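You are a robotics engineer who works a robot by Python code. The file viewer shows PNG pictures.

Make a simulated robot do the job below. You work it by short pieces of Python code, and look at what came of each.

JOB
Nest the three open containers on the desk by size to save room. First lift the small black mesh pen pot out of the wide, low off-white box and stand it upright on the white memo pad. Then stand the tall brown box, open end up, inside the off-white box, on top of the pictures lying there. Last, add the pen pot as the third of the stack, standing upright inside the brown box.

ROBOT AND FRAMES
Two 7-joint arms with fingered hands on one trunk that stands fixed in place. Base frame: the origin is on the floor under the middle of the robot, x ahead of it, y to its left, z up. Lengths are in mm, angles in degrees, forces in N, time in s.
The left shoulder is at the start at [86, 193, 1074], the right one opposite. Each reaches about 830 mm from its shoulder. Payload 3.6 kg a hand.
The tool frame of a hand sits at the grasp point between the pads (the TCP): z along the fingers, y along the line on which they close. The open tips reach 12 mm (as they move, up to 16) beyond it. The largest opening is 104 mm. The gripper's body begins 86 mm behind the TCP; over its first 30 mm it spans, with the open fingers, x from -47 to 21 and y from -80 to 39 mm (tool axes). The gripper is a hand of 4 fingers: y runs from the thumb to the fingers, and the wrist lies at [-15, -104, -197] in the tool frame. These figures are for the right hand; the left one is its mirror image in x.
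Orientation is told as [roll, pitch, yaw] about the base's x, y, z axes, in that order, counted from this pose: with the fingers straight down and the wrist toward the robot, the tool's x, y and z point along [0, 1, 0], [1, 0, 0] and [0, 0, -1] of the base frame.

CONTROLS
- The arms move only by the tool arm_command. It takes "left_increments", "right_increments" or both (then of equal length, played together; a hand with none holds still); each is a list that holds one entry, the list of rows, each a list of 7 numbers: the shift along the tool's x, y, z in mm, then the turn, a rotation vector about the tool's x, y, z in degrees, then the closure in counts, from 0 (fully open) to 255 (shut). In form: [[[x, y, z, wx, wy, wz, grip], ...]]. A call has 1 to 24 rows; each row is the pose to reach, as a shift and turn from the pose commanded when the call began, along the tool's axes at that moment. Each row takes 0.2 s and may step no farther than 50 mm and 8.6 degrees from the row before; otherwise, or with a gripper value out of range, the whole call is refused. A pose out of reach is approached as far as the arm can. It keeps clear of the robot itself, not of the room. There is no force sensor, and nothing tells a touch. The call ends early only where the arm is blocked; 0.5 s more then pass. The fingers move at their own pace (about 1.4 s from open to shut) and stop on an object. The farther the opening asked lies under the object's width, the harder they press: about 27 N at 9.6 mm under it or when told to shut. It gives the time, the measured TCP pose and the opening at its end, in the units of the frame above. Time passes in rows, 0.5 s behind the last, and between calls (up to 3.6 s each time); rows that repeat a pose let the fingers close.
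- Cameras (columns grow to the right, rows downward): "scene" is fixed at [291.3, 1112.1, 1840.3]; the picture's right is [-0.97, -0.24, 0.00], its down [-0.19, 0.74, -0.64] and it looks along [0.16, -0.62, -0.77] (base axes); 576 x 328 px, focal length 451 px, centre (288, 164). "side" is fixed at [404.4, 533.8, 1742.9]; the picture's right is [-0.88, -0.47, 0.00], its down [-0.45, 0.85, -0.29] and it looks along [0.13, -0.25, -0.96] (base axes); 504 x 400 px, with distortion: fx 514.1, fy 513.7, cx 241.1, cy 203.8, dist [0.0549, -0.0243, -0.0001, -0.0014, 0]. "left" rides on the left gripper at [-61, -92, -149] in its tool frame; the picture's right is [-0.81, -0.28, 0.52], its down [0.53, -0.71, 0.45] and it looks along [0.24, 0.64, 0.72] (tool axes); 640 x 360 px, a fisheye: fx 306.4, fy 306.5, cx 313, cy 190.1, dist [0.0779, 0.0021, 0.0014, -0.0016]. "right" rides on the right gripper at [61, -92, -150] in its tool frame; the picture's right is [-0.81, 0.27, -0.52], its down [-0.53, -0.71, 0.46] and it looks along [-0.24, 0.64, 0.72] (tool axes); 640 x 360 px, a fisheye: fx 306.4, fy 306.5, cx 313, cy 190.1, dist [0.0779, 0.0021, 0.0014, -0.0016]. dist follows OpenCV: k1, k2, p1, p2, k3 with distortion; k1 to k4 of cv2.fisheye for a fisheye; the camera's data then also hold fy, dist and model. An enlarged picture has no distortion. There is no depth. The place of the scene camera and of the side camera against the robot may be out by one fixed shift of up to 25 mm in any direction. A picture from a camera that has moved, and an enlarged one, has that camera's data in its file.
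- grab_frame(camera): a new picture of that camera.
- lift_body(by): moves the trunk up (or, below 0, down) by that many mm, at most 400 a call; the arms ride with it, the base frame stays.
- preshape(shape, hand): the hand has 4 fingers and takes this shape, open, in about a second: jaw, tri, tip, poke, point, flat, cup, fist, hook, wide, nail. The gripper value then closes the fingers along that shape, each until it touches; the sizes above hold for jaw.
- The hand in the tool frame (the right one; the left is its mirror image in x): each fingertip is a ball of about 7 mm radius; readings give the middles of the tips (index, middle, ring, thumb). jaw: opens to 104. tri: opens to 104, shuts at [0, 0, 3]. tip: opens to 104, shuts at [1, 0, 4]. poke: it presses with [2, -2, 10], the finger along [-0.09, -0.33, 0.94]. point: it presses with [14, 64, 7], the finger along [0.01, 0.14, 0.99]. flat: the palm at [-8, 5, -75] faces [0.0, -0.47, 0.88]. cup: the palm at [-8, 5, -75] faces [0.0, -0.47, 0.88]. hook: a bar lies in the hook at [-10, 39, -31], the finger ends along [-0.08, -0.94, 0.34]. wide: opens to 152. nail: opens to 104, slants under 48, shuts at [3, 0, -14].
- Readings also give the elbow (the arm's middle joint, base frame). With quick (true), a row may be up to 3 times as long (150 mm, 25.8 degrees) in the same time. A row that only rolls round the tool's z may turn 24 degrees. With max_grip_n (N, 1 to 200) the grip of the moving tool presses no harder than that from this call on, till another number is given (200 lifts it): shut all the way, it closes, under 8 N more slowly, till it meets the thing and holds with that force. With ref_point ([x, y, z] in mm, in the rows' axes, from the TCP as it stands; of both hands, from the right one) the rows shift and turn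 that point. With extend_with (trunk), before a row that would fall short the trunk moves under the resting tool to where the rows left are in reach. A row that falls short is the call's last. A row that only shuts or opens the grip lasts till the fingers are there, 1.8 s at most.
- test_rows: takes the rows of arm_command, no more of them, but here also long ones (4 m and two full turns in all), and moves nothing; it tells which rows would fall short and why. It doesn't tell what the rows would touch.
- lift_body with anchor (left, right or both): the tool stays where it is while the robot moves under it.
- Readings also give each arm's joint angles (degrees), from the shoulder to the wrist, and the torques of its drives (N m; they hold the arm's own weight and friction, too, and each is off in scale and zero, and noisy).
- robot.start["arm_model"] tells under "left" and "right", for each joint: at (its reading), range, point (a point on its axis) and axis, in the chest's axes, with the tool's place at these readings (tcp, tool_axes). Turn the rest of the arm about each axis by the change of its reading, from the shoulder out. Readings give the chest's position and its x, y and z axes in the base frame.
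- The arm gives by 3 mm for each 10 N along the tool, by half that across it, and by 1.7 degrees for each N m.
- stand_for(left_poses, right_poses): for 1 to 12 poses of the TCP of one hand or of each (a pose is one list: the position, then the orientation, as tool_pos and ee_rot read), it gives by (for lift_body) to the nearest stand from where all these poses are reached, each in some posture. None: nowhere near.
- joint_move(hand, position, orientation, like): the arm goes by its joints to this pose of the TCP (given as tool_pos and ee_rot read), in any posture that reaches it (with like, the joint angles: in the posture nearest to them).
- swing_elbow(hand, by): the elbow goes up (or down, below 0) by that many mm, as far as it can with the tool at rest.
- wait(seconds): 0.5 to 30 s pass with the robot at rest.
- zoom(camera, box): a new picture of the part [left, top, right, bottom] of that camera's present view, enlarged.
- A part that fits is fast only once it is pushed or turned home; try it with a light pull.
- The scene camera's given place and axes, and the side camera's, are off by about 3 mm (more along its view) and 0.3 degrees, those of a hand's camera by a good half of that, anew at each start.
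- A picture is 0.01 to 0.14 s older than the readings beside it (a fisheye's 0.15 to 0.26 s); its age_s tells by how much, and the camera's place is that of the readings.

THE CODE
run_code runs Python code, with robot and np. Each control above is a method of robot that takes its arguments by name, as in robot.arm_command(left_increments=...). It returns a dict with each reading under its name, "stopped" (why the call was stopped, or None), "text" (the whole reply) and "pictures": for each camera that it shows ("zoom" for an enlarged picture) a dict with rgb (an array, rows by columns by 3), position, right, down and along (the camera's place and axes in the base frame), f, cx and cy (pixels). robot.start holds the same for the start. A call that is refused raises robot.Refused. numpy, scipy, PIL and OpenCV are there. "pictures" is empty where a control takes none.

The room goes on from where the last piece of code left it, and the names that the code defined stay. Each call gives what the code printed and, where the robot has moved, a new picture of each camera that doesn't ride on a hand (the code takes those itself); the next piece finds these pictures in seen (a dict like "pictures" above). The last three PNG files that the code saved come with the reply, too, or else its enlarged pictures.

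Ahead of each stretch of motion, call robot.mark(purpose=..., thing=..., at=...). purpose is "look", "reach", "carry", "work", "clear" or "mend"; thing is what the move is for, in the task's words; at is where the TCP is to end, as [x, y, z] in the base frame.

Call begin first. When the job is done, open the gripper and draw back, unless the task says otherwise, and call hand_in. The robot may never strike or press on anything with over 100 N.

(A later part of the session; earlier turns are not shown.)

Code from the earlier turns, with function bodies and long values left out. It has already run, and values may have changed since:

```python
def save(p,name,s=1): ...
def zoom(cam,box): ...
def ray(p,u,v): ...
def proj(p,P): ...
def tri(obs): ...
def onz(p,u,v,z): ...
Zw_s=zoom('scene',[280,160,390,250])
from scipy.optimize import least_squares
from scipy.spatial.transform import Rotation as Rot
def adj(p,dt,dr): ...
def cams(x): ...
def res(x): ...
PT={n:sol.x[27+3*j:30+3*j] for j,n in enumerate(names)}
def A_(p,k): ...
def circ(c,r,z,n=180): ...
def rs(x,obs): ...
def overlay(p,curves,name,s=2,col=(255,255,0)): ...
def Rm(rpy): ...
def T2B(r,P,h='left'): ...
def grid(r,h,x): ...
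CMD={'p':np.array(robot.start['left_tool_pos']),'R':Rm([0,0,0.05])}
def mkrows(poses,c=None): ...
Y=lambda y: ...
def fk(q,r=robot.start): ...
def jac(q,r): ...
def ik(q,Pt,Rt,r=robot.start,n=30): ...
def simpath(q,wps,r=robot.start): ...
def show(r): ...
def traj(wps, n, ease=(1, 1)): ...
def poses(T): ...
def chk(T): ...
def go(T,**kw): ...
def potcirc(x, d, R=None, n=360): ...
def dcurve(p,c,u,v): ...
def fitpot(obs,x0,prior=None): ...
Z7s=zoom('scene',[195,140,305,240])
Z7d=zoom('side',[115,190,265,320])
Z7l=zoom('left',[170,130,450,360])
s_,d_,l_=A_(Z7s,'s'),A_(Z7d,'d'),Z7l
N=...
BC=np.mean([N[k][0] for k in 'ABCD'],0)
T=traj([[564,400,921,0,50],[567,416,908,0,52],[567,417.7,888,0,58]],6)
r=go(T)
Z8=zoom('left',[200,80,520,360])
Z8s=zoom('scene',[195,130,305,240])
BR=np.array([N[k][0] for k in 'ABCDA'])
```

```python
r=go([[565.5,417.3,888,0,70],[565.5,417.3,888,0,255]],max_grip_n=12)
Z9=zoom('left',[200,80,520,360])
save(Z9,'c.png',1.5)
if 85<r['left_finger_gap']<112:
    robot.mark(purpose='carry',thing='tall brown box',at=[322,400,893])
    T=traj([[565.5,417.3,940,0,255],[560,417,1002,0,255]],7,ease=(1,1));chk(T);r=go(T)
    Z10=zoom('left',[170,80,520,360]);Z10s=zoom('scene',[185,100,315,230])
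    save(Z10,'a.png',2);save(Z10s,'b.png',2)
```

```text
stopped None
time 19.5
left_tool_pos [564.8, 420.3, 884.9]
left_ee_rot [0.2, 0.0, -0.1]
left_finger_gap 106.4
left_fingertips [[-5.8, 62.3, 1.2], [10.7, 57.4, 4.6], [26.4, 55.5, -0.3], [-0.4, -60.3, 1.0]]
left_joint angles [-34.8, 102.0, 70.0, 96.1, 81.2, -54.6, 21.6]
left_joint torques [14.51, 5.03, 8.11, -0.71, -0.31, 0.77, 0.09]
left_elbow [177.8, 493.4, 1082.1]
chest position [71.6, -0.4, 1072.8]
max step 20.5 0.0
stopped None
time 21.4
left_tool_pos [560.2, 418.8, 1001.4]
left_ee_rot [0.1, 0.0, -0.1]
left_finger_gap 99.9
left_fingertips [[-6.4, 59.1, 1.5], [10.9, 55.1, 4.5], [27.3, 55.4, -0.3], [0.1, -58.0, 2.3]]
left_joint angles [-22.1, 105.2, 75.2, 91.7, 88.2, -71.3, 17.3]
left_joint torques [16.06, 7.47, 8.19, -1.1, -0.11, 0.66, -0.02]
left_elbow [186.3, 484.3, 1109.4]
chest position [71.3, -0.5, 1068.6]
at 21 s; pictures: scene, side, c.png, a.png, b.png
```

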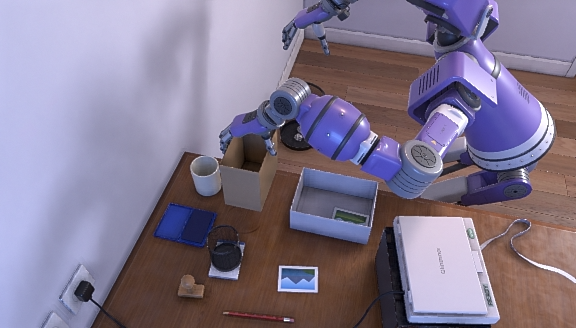

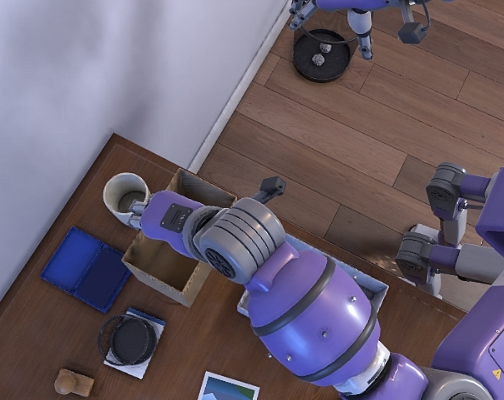

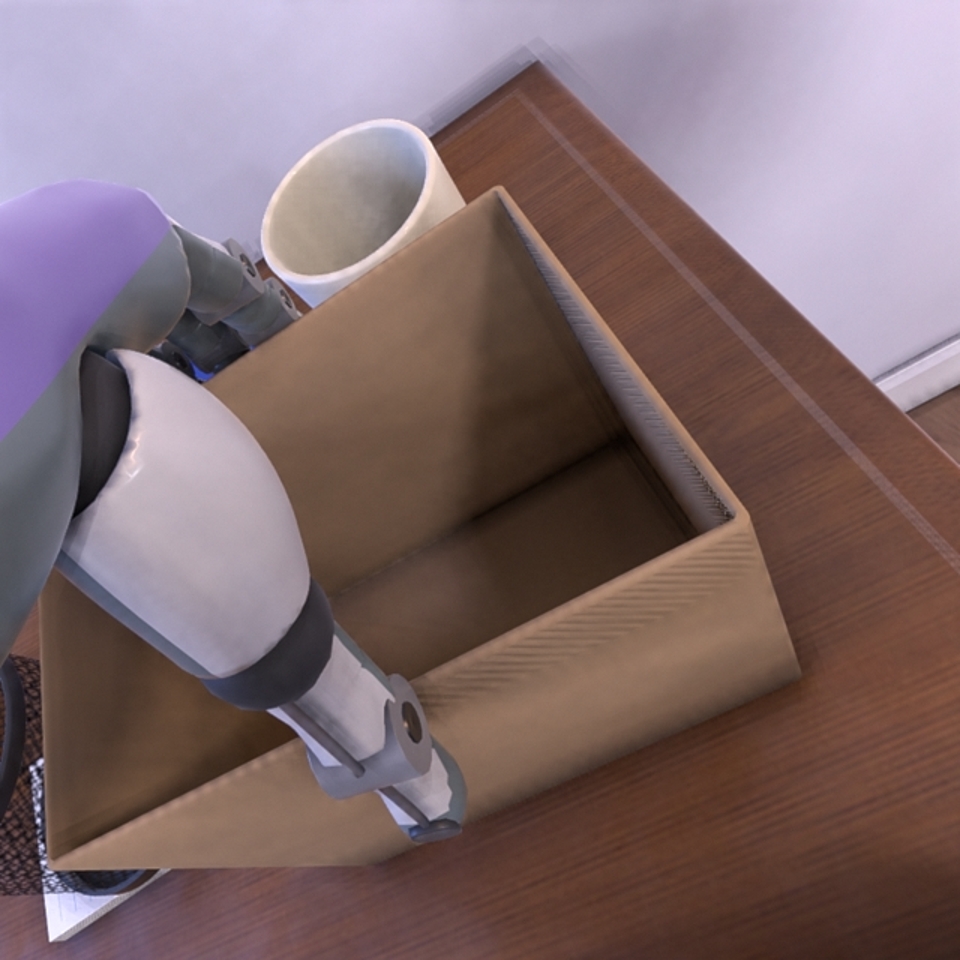

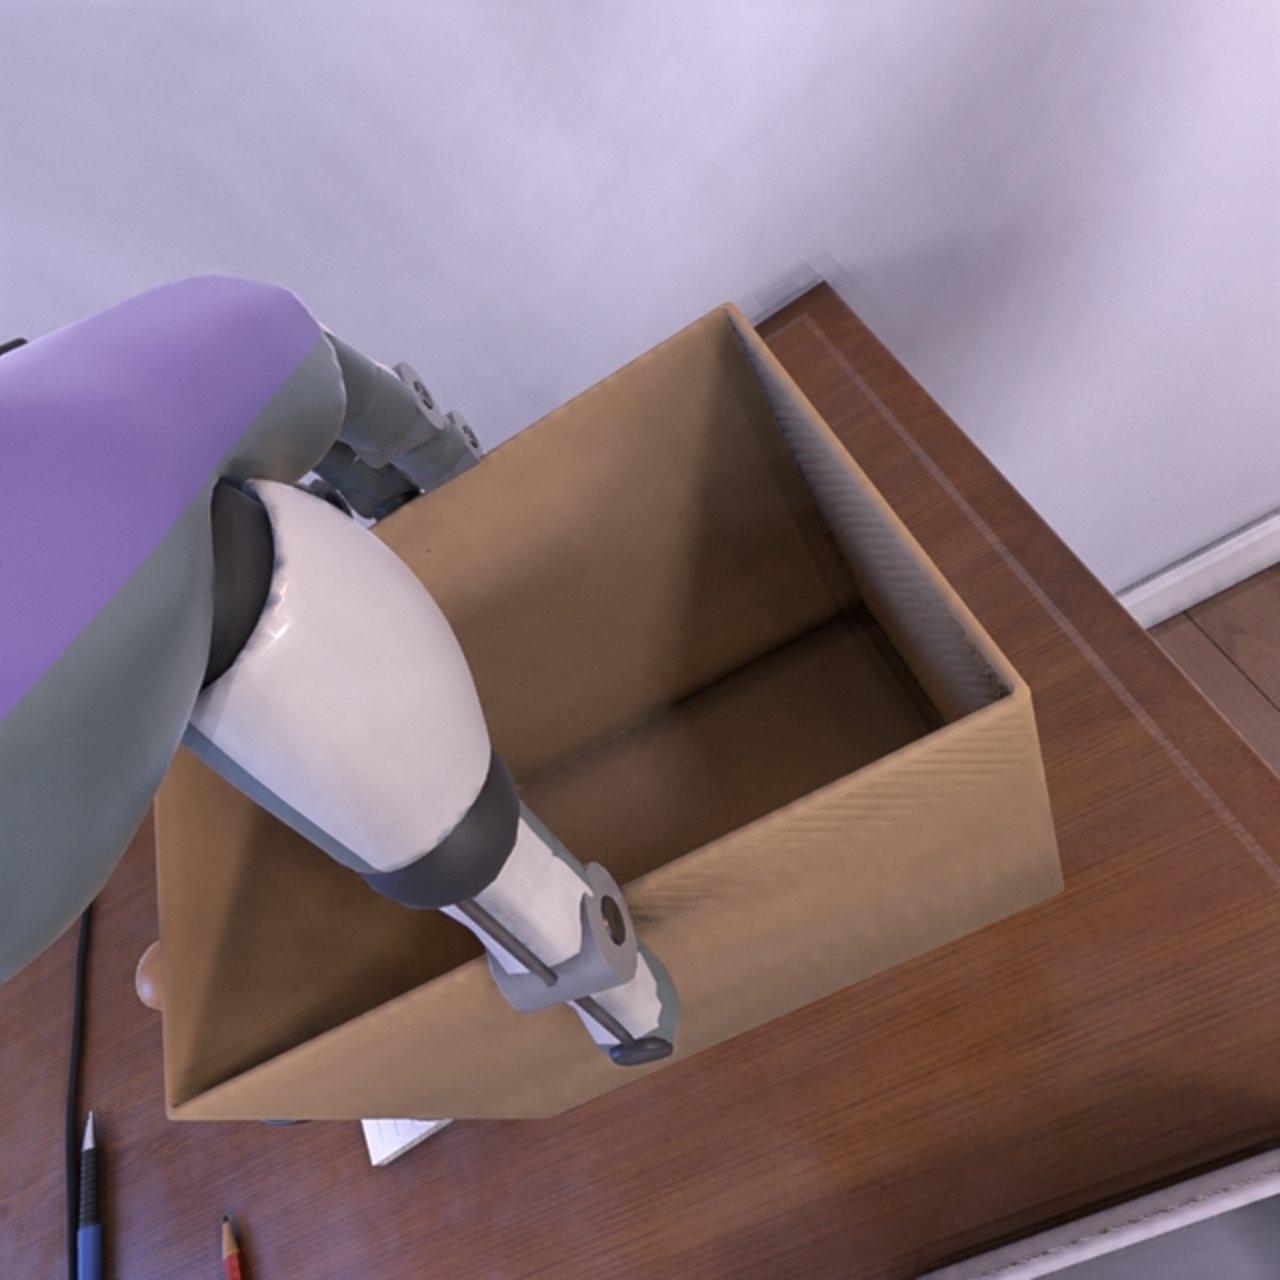

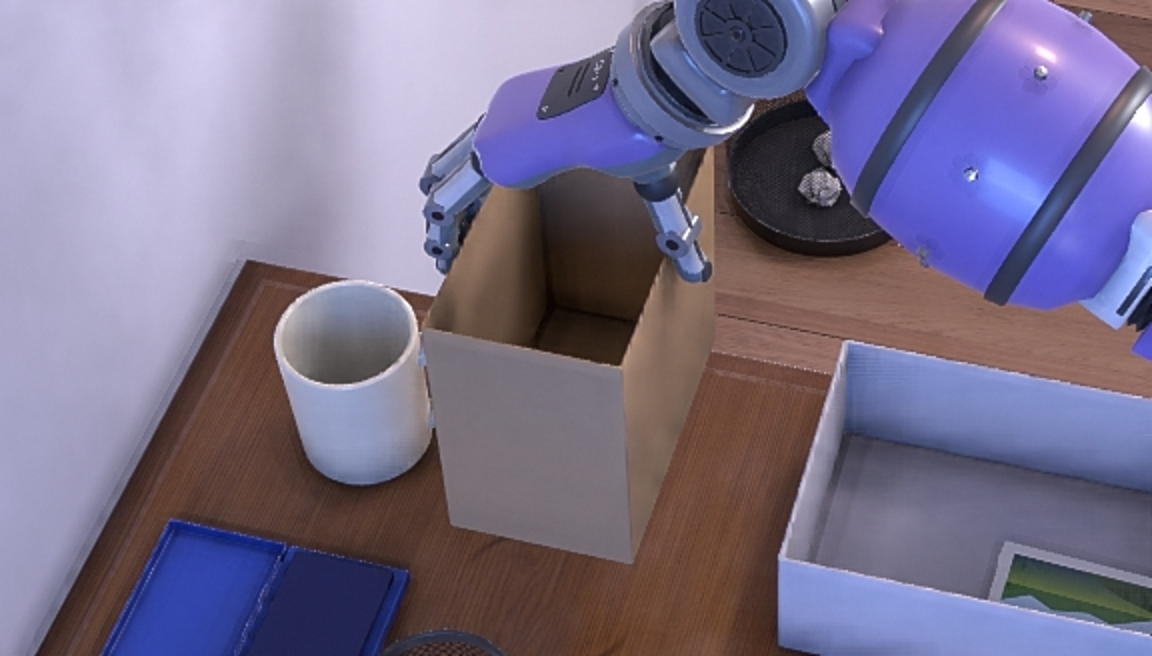

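```python
def boxpts(x,w=98.3,l=158.3):
    h=x[6];R=Rot.from_rotvec(np.radians(x[3:6])).as_matrix()
    d={'A':(1,-1),'B':(-1,-1),'C':(-1,1),'D':(1,1)};o={}
    for k,(a,b) in d.items():
        o[k]=x[:3]+R@[a*w/2,b*l/2,0];o[k+'0']=x[:3]+R@[a*w/2,b*l/2,-h]
    return o
def fitbox(obs,x0):
    def f(x):
        o=boxpts(x);return np.concatenate([proj(p,o[k])[0]-np.array([u,v])/s for p,s,k,u,v in obs]+[[(x[6]-149)*.5]])
    s=least_squares(f,x0);print('box',s.x,np.round(s.fun,1));return s.x
ps=A_(Z10s,'s')
xb=fitbox([(Z10,2,'A',728,302),(Z10,2,'B',1030,688),(Z10,2,'C',167,1119),(Z10,2,'B0',1064,888),(Z10,2,'C0',548,1118),(ps,2,'C',622,367),(ps,2,'D',422,327),(ps,2,'C0',633,564),(ps,2,'D0',451,525)],np.array([562,422,1012,0,0,0,149.]))
o=boxpts(xb);Rt=Rm(r['left_ee_rot']);BT={k:Rt.T@(v-r['left_tool_pos']) for k,v in o.items()}
for k in BT:print(k,BT[k])
print(np.mean([BT[k+'0'] for k in 'ABCD'],0),np.mean([BT[k] for k in 'ABCD'],0))
# white box and pictures again
Zw2=zoom('scene',[280,160,390,250]);save(Zw2,'a.png',2)
print(np.abs(Zw2['rgb'].astype(int)-Zw_s['rgb']).mean())
```

```text
box [ 561.8  421.8 1010.6    2.9    0.2    0.3  148.8] [-1.4 -2.2  0.7  0.8  1.6  0.1  0.6  0.6 -0.7  1.9 -0.3  0.  -2.8  0.2
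 -0.4  0.4 -2.3  0.6 -0.1]
A [-75.8  51.2  -5.2]
A0 [-68.4  50.8 143.4]
B [-76.4 -47.1  -5.5]
B0 [-69.1 -47.5 143.2]
C [ 81.7 -48.1 -13.3]
C0 [ 89.  -48.5 135.4]
D [ 82.4  50.2 -13. ]
D0 [ 89.7  49.8 135.6]
[ 10.3   1.1 139.4] [ 3.   1.6 -9.2]
17.871002004290876
at 21 s; pictures: a.png
```

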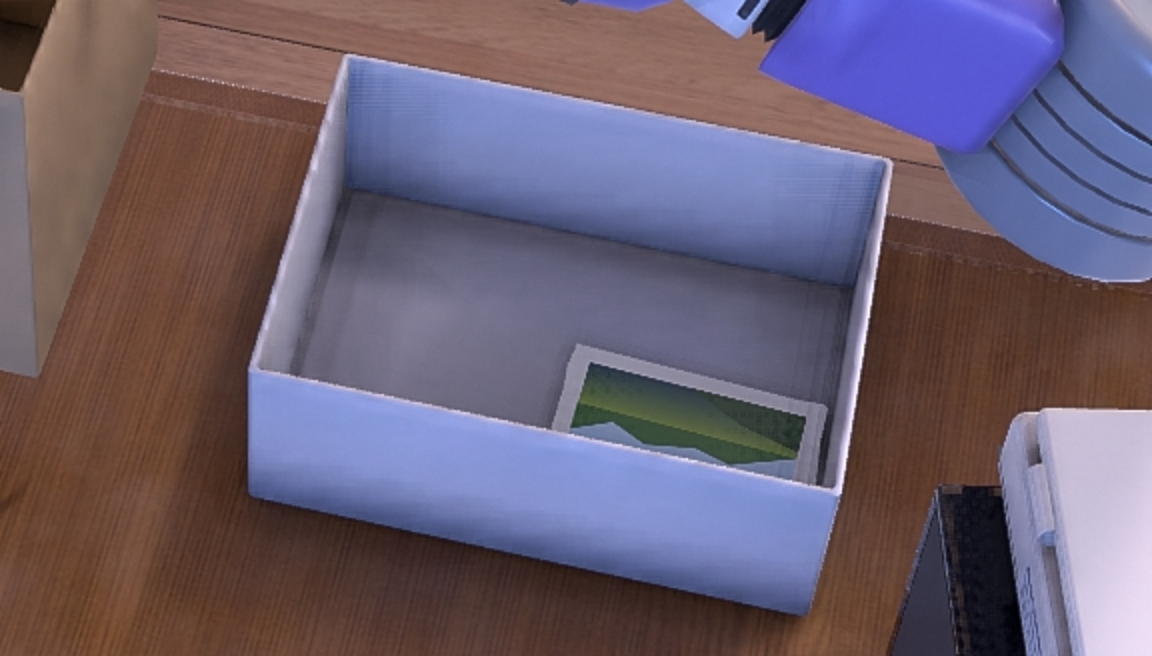

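```python
CMD['tilt']=0.
def YT(y,t): return Y(y)@Rot.from_euler('y',t,degrees=True).as_matrix()
def go2(T,tilts,test=False,**kw):
    T=np.array(T,float);tilts=np.broadcast_to(tilts,len(T))
    rows=mkrows([(t[:3],YT(t[3],k),t[4]) for t,k in zip(T,tilts)])
    if test: return print(robot.test_rows(left_increments=[rows])['text'])
    r=robot.arm_command(left_increments=[rows],**kw)
    CMD.update(p=T[-1,:3].copy(),R=YT(T[-1,3],tilts[-1]),yaw=T[-1,3],g=T[-1,4],tilt=tilts[-1]);show(r)
    if r['stopped']:print(r['text'])
    return r
T=traj([[450,410,1005,-40,255],[350,404,1000,-80,255],[324,403.5,990,-89.7,255]],15);chk(T)
tl=np.linspace(0,-2.8,len(T)+1)[1:]
go2(T,tl,test=True)
q=simpath(np.array(r['left_joint angles']),[(T[7,:3],YT(T[7,3],-1.5)),(T[-1,:3],YT(-90,-2.8)),([324,403.5,893],YT(-90,-2.8))],r)
```

```text
max step 21.1 7.6
every row is in reach
left fingertips at the last pose, as now bent (base frame): [[318.0, 345.0, 987.0], [335.0, 349.0, 985.0], [352.0, 349.0, 988.0], [324.0, 462.0, 987.0]]
[ 423.5  408.2 1004.7] [-18.6  90.1  80.5  96.2 118.6 -88.9 -37. ] elbow [ 114.2  504.1 1070.7]
[324.  403.5 990. ] [ -18.3   84.9   80.5  100.3  131.8 -110.1  -66.5] elbow [  91.2  505.5 1053.8]
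[324.  403.5 893. ] [-24.8  79.1  70.8 105.3 125.  -98.5 -77.2] elbow [  64.7  503.7 1032.7]
at 21 s; pictures: scene, side
```

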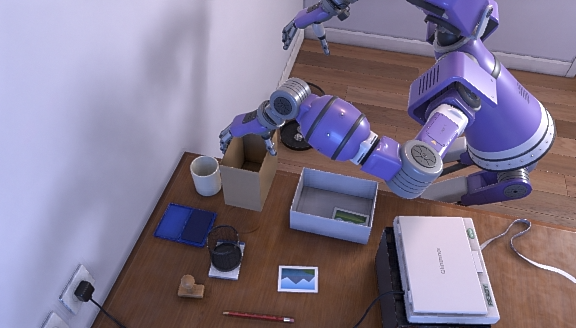

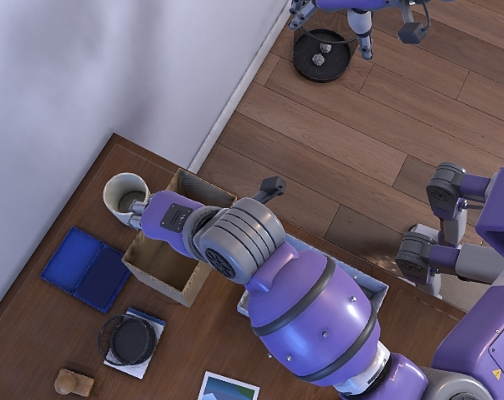

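```python
robot.mark(purpose='carry',thing='tall brown box',at=[324,403.5,894])
r=go2(T,tl)
Z11=zoom('left',[170,80,520,360]);Z11s=zoom('scene',[265,125,405,255]);Z11d=zoom('side',[215,200,415,390])
def boxcurves(o): return [np.array([o[k] for k in 'ABCDA']),np.array([o[k+'0'] for k in 'ABCDA'])]+[np.array([o[k],o[k+'0']]) for k in 'ABCD']
WR=np.array([PT[k] for k in 'EFGHE'])
o={k:T2B(r,v)[0] for k,v in BT.items()}
overlay(Z11,boxcurves(o)+[WR],'a.png');overlay(A_(Z11s,'s'),boxcurves(o)+[WR],'b.png');overlay(A_(Z11d,'d'),boxcurves(o)+[WR],'c.png')
print(o)
```

```text
stopped None
time 24.8
left_tool_pos [326.8, 404.4, 989.8]
left_ee_rot [-2.9, -0.2, -89.6]
left_finger_gap 98.8
left_fingertips [[-6.4, 60.2, 2.4], [10.9, 55.1, 4.5], [26.5, 54.7, 0.8], [0.1, -58.0, 2.3]]
left_joint angles [-13.0, 84.6, 75.9, 100.4, 131.7, -110.6, -65.7]
left_joint torques [7.03, 10.12, 6.49, -0.71, 0.88, 0.18, 0.08]
left_elbow [93.8, 504.0, 1047.4]
chest position [71.3, -0.6, 1068.6]
{'A': array([251.8, 352.7, 999. ]), 'A0': array([251.6, 352.6, 850.2]), 'B': array([250.5, 451. , 999. ]), 'B0': array([250.3, 450.9, 850.2]), 'C': array([408.7, 453.1, 998.8]), 'C0': array([408.5, 453. , 849.9]), 'D': array([410.1, 354.8, 998.8]), 'D0': array([409.9, 354.7, 850. ])}
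at 25 s; pictures: scene, side, a.png, b.png, c.png
```

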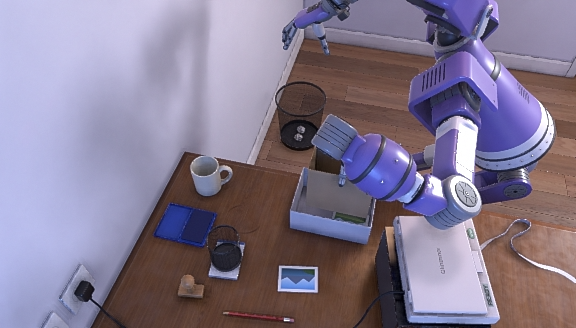

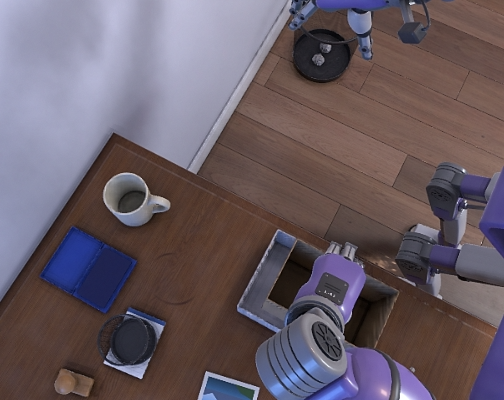

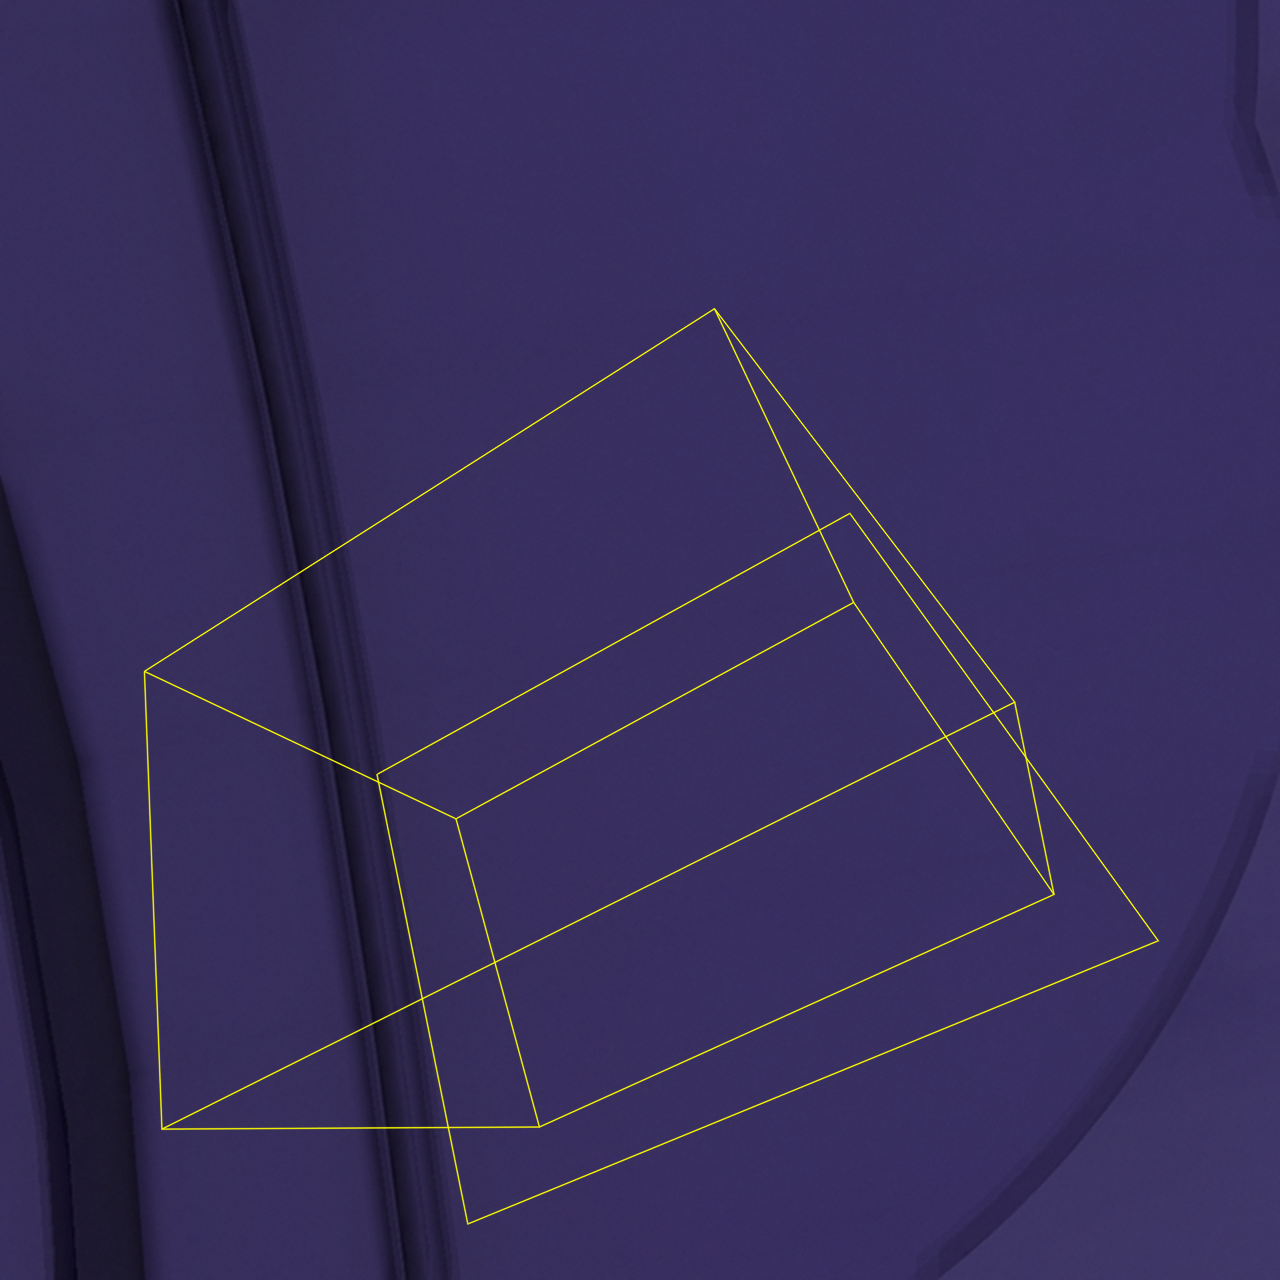

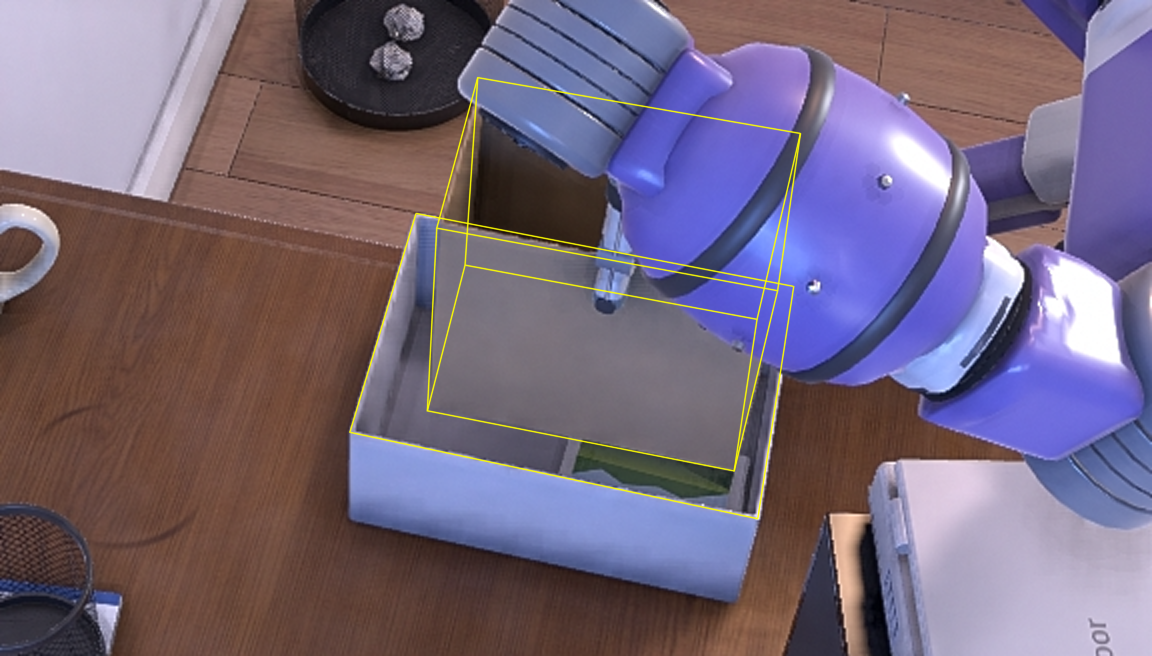

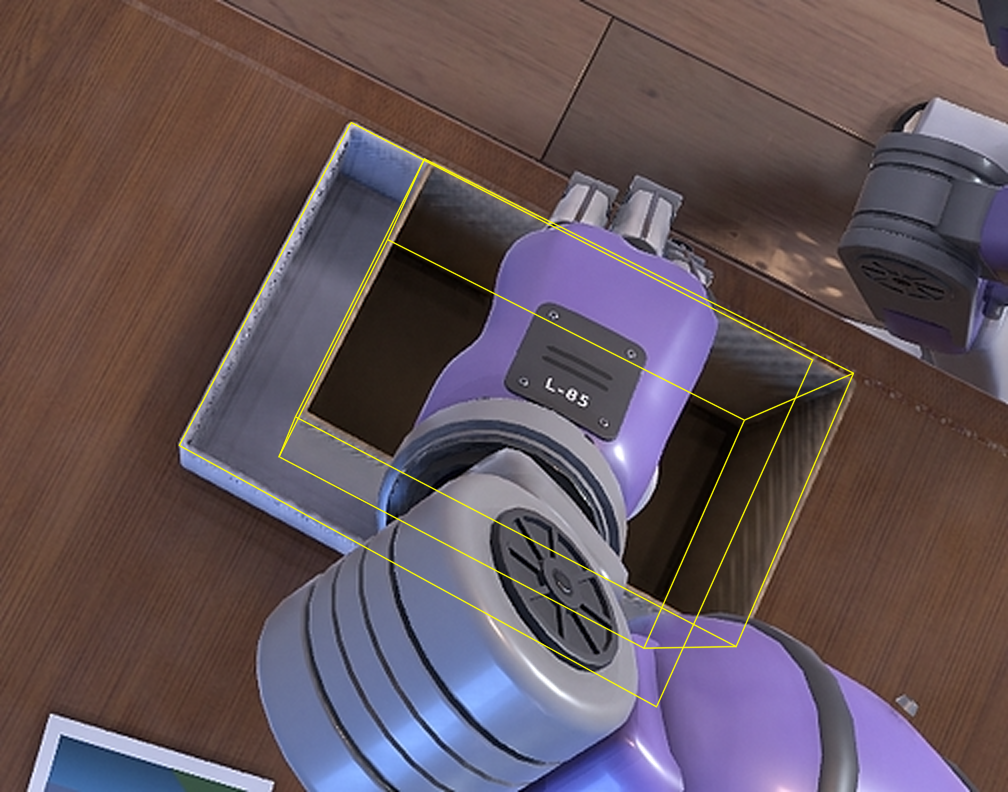

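```python
r=robot.swing_elbow(hand='left',by=55);show(r)
q=simpath(np.array(r['left_joint angles']),[([323,403.5,894],YT(-90,-2.8))],r)
_,_,pts,axs=fk(q,r);print(pts,np.round(axs[3],2).tolist())
Z12s=zoom('scene',[265,125,405,255])
o={k:T2B(r,v)[0] for k,v in BT.items()};overlay(A_(Z12s,'s'),boxcurves(o)+[WR],'b.png');print(o)
```

```text
stopped None
time 26.7
left_tool_pos [323.1, 404.1, 989.7]
left_ee_rot [-2.8, 0.0, -89.6]
left_finger_gap 97.8
left_fingertips [[-6.1, 60.6, 2.5], [10.9, 55.1, 4.5], [28.1, 55.1, 1.3], [-0.8, -57.1, 1.9]]
left_joint angles [-49.5, 84.1, 108.2, 100.9, 133.2, -107.1, -68.9]
left_joint torques [9.74, 1.39, 7.43, -0.51, 0.94, 0.27, 0.0]
left_elbow [82.0, 506.8, 1068.0]
chest position [71.7, 0.5, 1072.6]
[323.  403.5 894. ] [-56.7  79.4  96.5 105.8 128.8 -92.9 -81.2] elbow [  59.2  505.1 1065.3]
[[  88.1  125.1 1061.2]
 [  88.1  193.1 1061.2]
 [  70.9  285.1 1061.7]
 [  59.2  505.1 1065.3]
 [ 153.2  525.8 1073.8]
 [ 347.6  508.  1090.4]
 [ 345.5  474.8 1046.5]] [0.09, 0.02, -1.0]
{'A': array([248.1, 352.3, 998.6]), 'A0': array([248.1, 352.8, 849.8]), 'B': array([246.7, 450.6, 998.9]), 'B0': array([246.8, 451.1, 850.1]), 'C': array([405. , 452.7, 999. ]), 'C0': array([405.1, 453.2, 850.2]), 'D': array([406.3, 354.5, 998.7]), 'D0': array([406.4, 354.9, 849.8])}
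at 27 s; pictures: scene, side, b.png
```

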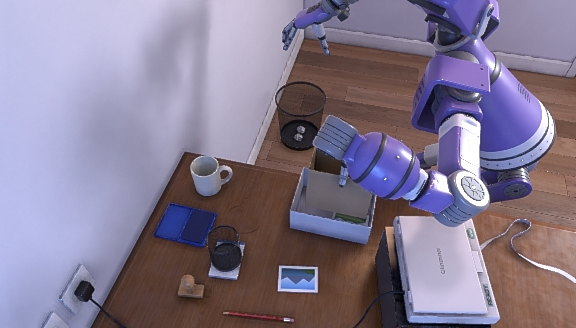

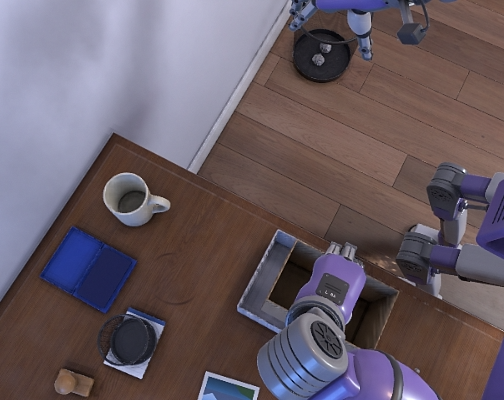

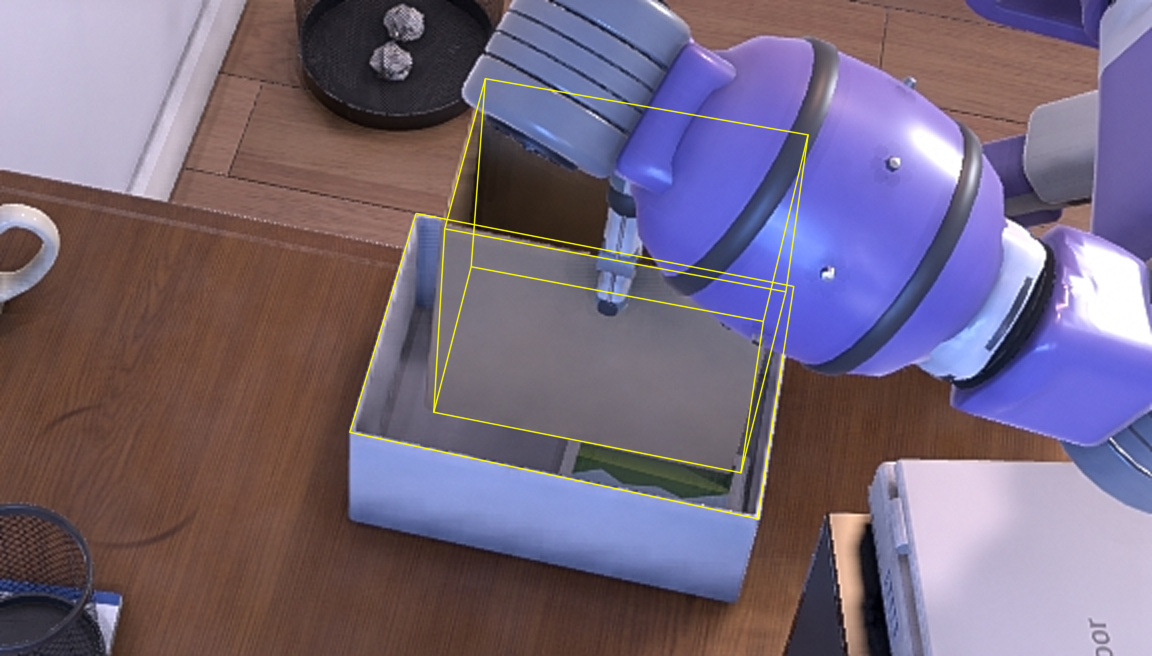

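```python
T=np.array([[x,403,z,-89.9,255] for x,z in[(323.5,983),(322.5,968),(322,949),(322,930),(322,915),(322,905),(322,899),(322,896),(322,894.5)]])
r=go2(T,-2.8)
Z13s=zoom('scene',[265,135,405,255]);Z13d=zoom('side',[215,200,415,390]);Z13=zoom('left',[170,80,520,360])
o={k:T2B(r,v)[0] for k,v in BT.items()};overlay(A_(Z13s,'s'),boxcurves(o)+[WR],'b.png');overlay(A_(Z13d,'d'),boxcurves(o)+[WR],'c.png');overlay(Z13,boxcurves(o)+[WR],'a.png',1.5);print(o)
```

```text
stopped None
time 29.1
left_tool_pos [322.7, 402.6, 895.7]
left_ee_rot [-2.7, -0.3, -90.0]
left_finger_gap 99.2
left_fingertips [[-5.0, 60.4, 1.4], [11.4, 54.4, 5.0], [28.1, 55.1, 1.3], [0.2, -57.7, 1.9]]
left_joint angles [-52.0, 79.2, 93.7, 105.9, 128.7, -94.3, -80.3]
left_joint torques [2.49, 0.6, 4.62, -0.24, -0.18, -0.28, -0.06]
left_elbow [59.2, 504.8, 1057.5]
chest position [71.4, -1.0, 1069.1]
{'A': array([247.3, 351.4, 904.7]), 'A0': array([247.6, 351.1, 755.9]), 'B': array([246.7, 449.7, 904.5]), 'B0': array([247. , 449.4, 755.7]), 'C': array([404.9, 450.7, 904.9]), 'C0': array([405.3, 450.4, 756. ]), 'D': array([405.6, 352.4, 905.1]), 'D0': array([405.9, 352.1, 756.3])}
at 29 s; pictures: scene, side, b.png, c.png, a.png
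```

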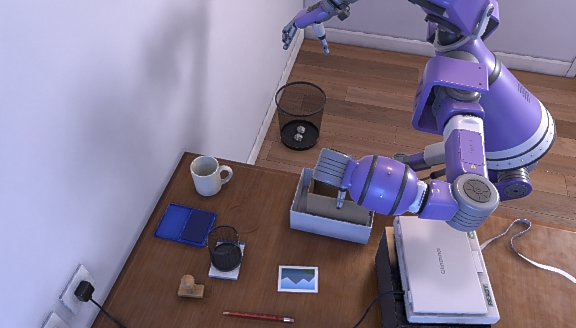

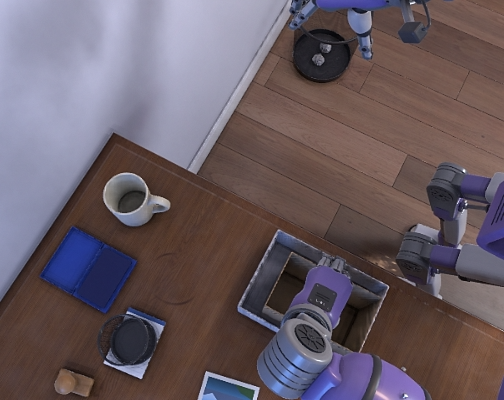

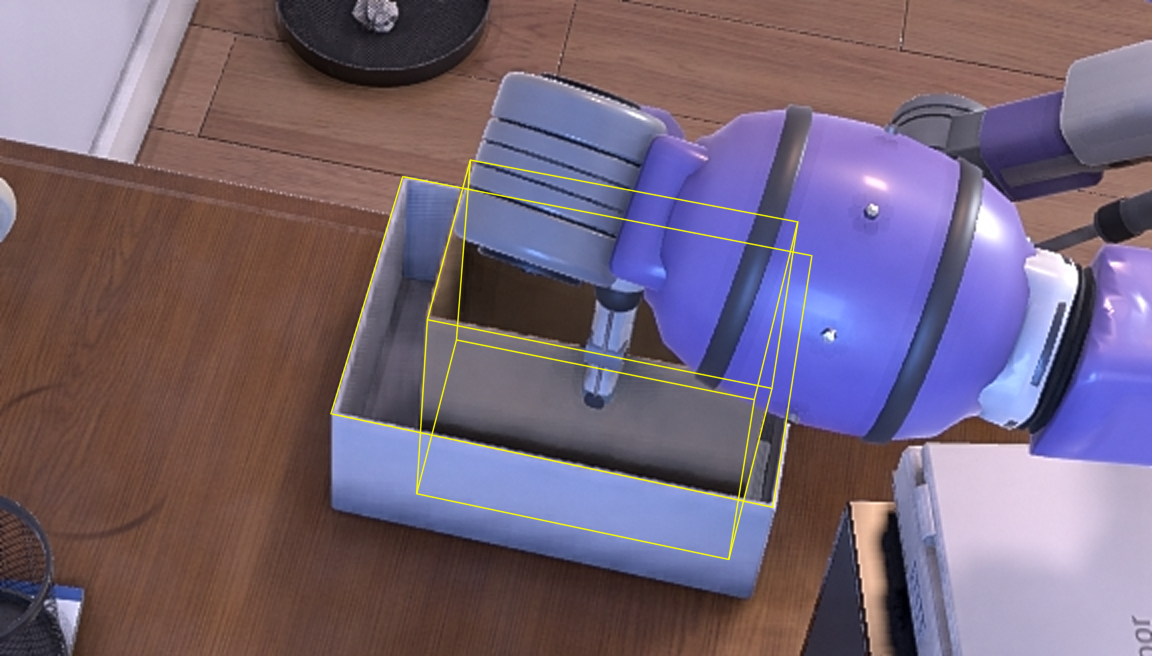

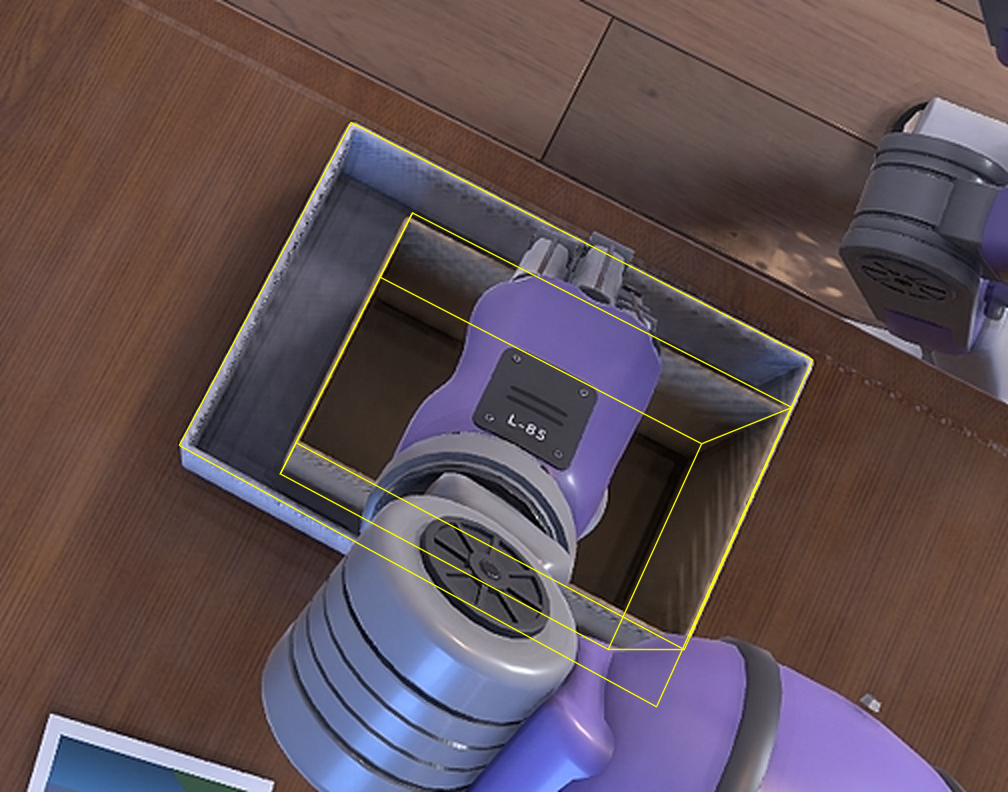

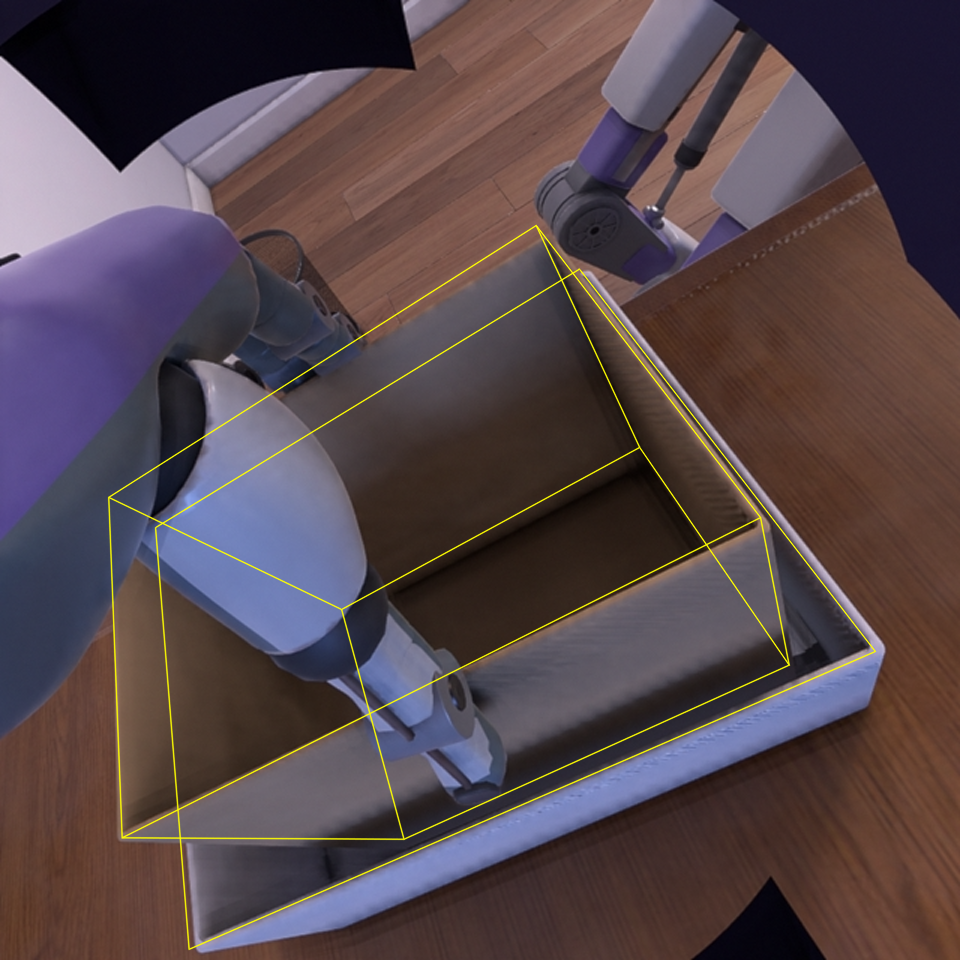

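```python
Z14s=zoom('scene',[190,215,270,285]);Z14d=zoom('side',[85,300,185,385])
cs=[circ([585,600],40.5,854),circ([585,600],40.5,760)]
overlay(A_(Z14s,'s'),cs,'a.png');overlay(A_(Z14d,'d'),cs,'b.png')
```

```text
at 29 s; pictures: a.png, b.png
```

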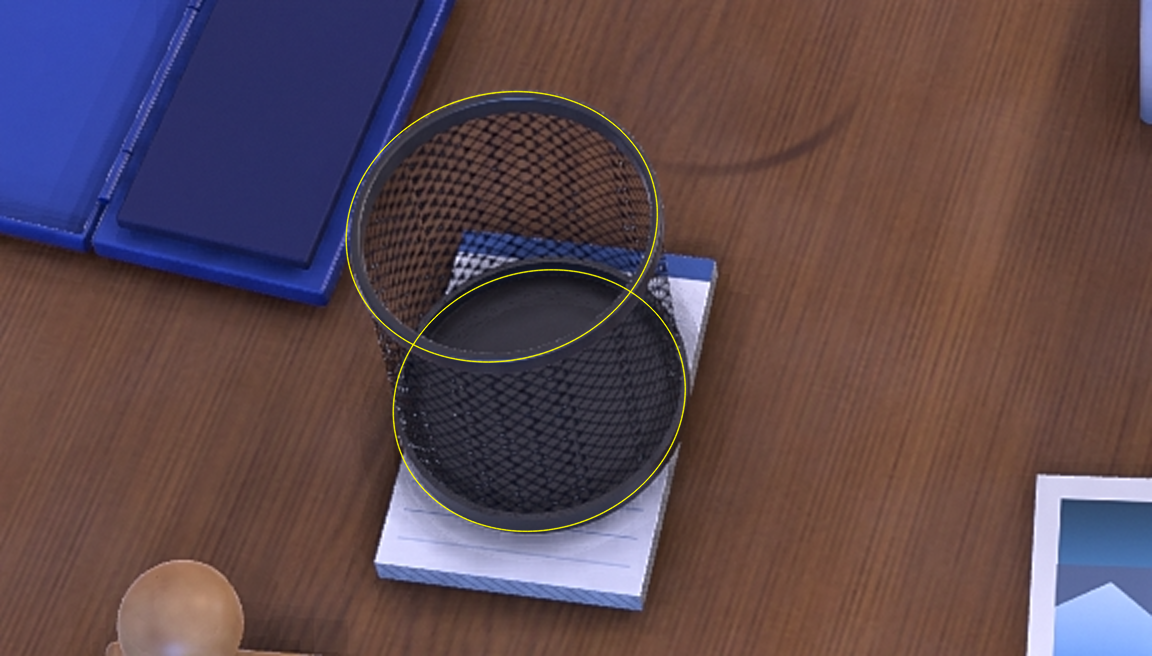

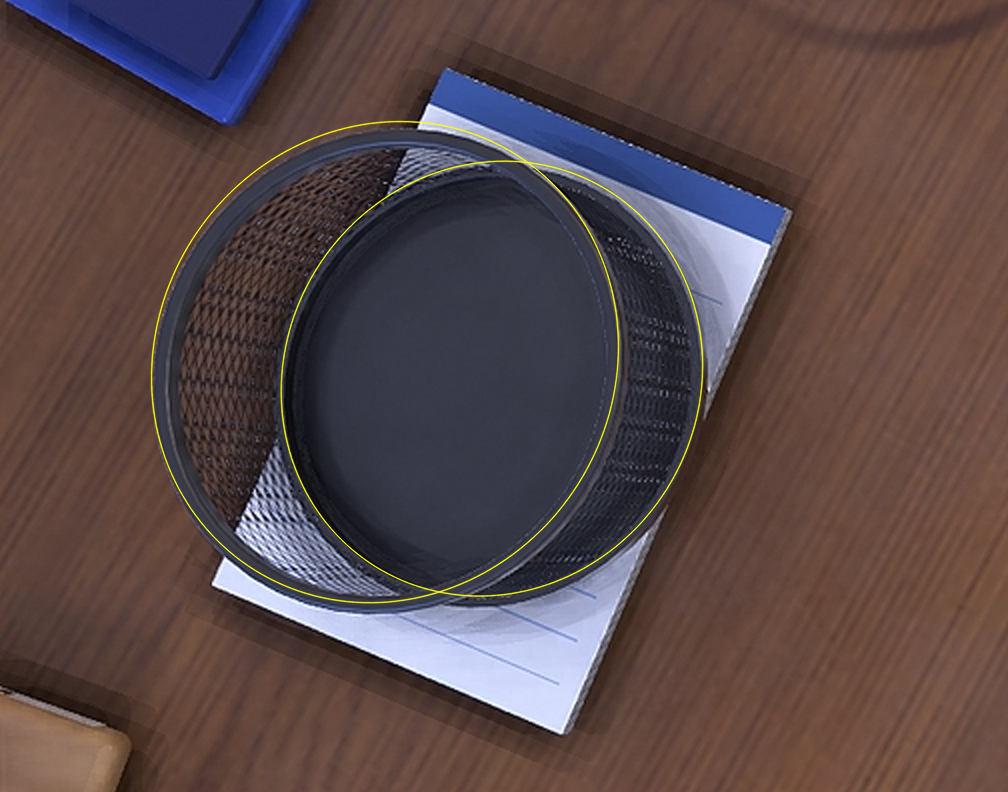

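```python
robot.mark(purpose='clear',thing='tall brown box',at=[323,403,940])
T=np.array([[322,403,894.5,-89.9,50],[322,403,902,-89.9,48],[322,403,918,-89.9,48],[324,404,938,-88,50]])
r=go2(T,-2.8)
robot.mark(purpose='reach',thing='black mesh pen pot',at=[583,596.6,847])
T=traj([[380,440,958,-64,56],[500,535,950,-15,66],[575,592,908,12,72],[583,596.6,885,15,72]],16,ease=(0,1));chk(T)
tl=np.linspace(-2.8,0,len(T)+1)[1:]
r=go2(T,tl)
Z15=zoom('left',[230,180,450,360]);Z15s=zoom('scene',[265,135,405,255]);Z15d=zoom('side',[215,200,415,390])
cs=[circ([584,601],40.5,854),circ([584,601],40.5,760)]
overlay(Z15,cs,'a.png',1.5);overlay(A_(Z15s,'s'),boxcurves(o)+[WR],'b.png');overlay(A_(Z15d,'d'),boxcurves(o)+[WR],'c.png')
```

```text
stopped None
time 31.2
left_tool_pos [323.6, 403.2, 937.6]
left_ee_rot [-2.7, 0.0, -88.0]
left_finger_gap 124.0
left_fingertips [[-5.8, 68.0, -2.7], [10.3, 68.4, -1.3], [27.9, 68.8, -5.2], [-0.4, -68.6, -4.0]]
left_joint angles [-47.5, 80.2, 98.0, 104.8, 130.4, -99.9, -73.4]
left_joint torques [5.9, 2.45, 6.82, -0.35, 0.85, 0.15, 0.01]
left_elbow [64.8, 505.0, 1059.4]
chest position [72.8, -0.6, 1068.2]
max step 31.9 8.4
stopped None
time 34.9
left_tool_pos [583.7, 597.4, 881.9]
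left_ee_rot [0.0, 0.1, 14.7]
left_finger_gap 110.3
left_fingertips [[-5.7, 61.5, 1.4], [10.9, 61.9, 2.7], [28.2, 61.9, -1.8], [-1.3, -61.9, 0.6]]
left_joint angles [-48.7, 107.2, 85.6, 57.7, 91.0, -55.5, -0.5]
left_joint torques [15.8, 2.2, 6.54, -0.62, 0.13, 0.78, -0.02]
left_elbow [208.4, 482.8, 1069.4]
chest position [72.7, -0.6, 1068.2]
at 35 s; pictures: scene, side, a.png, b.png, c.png
```

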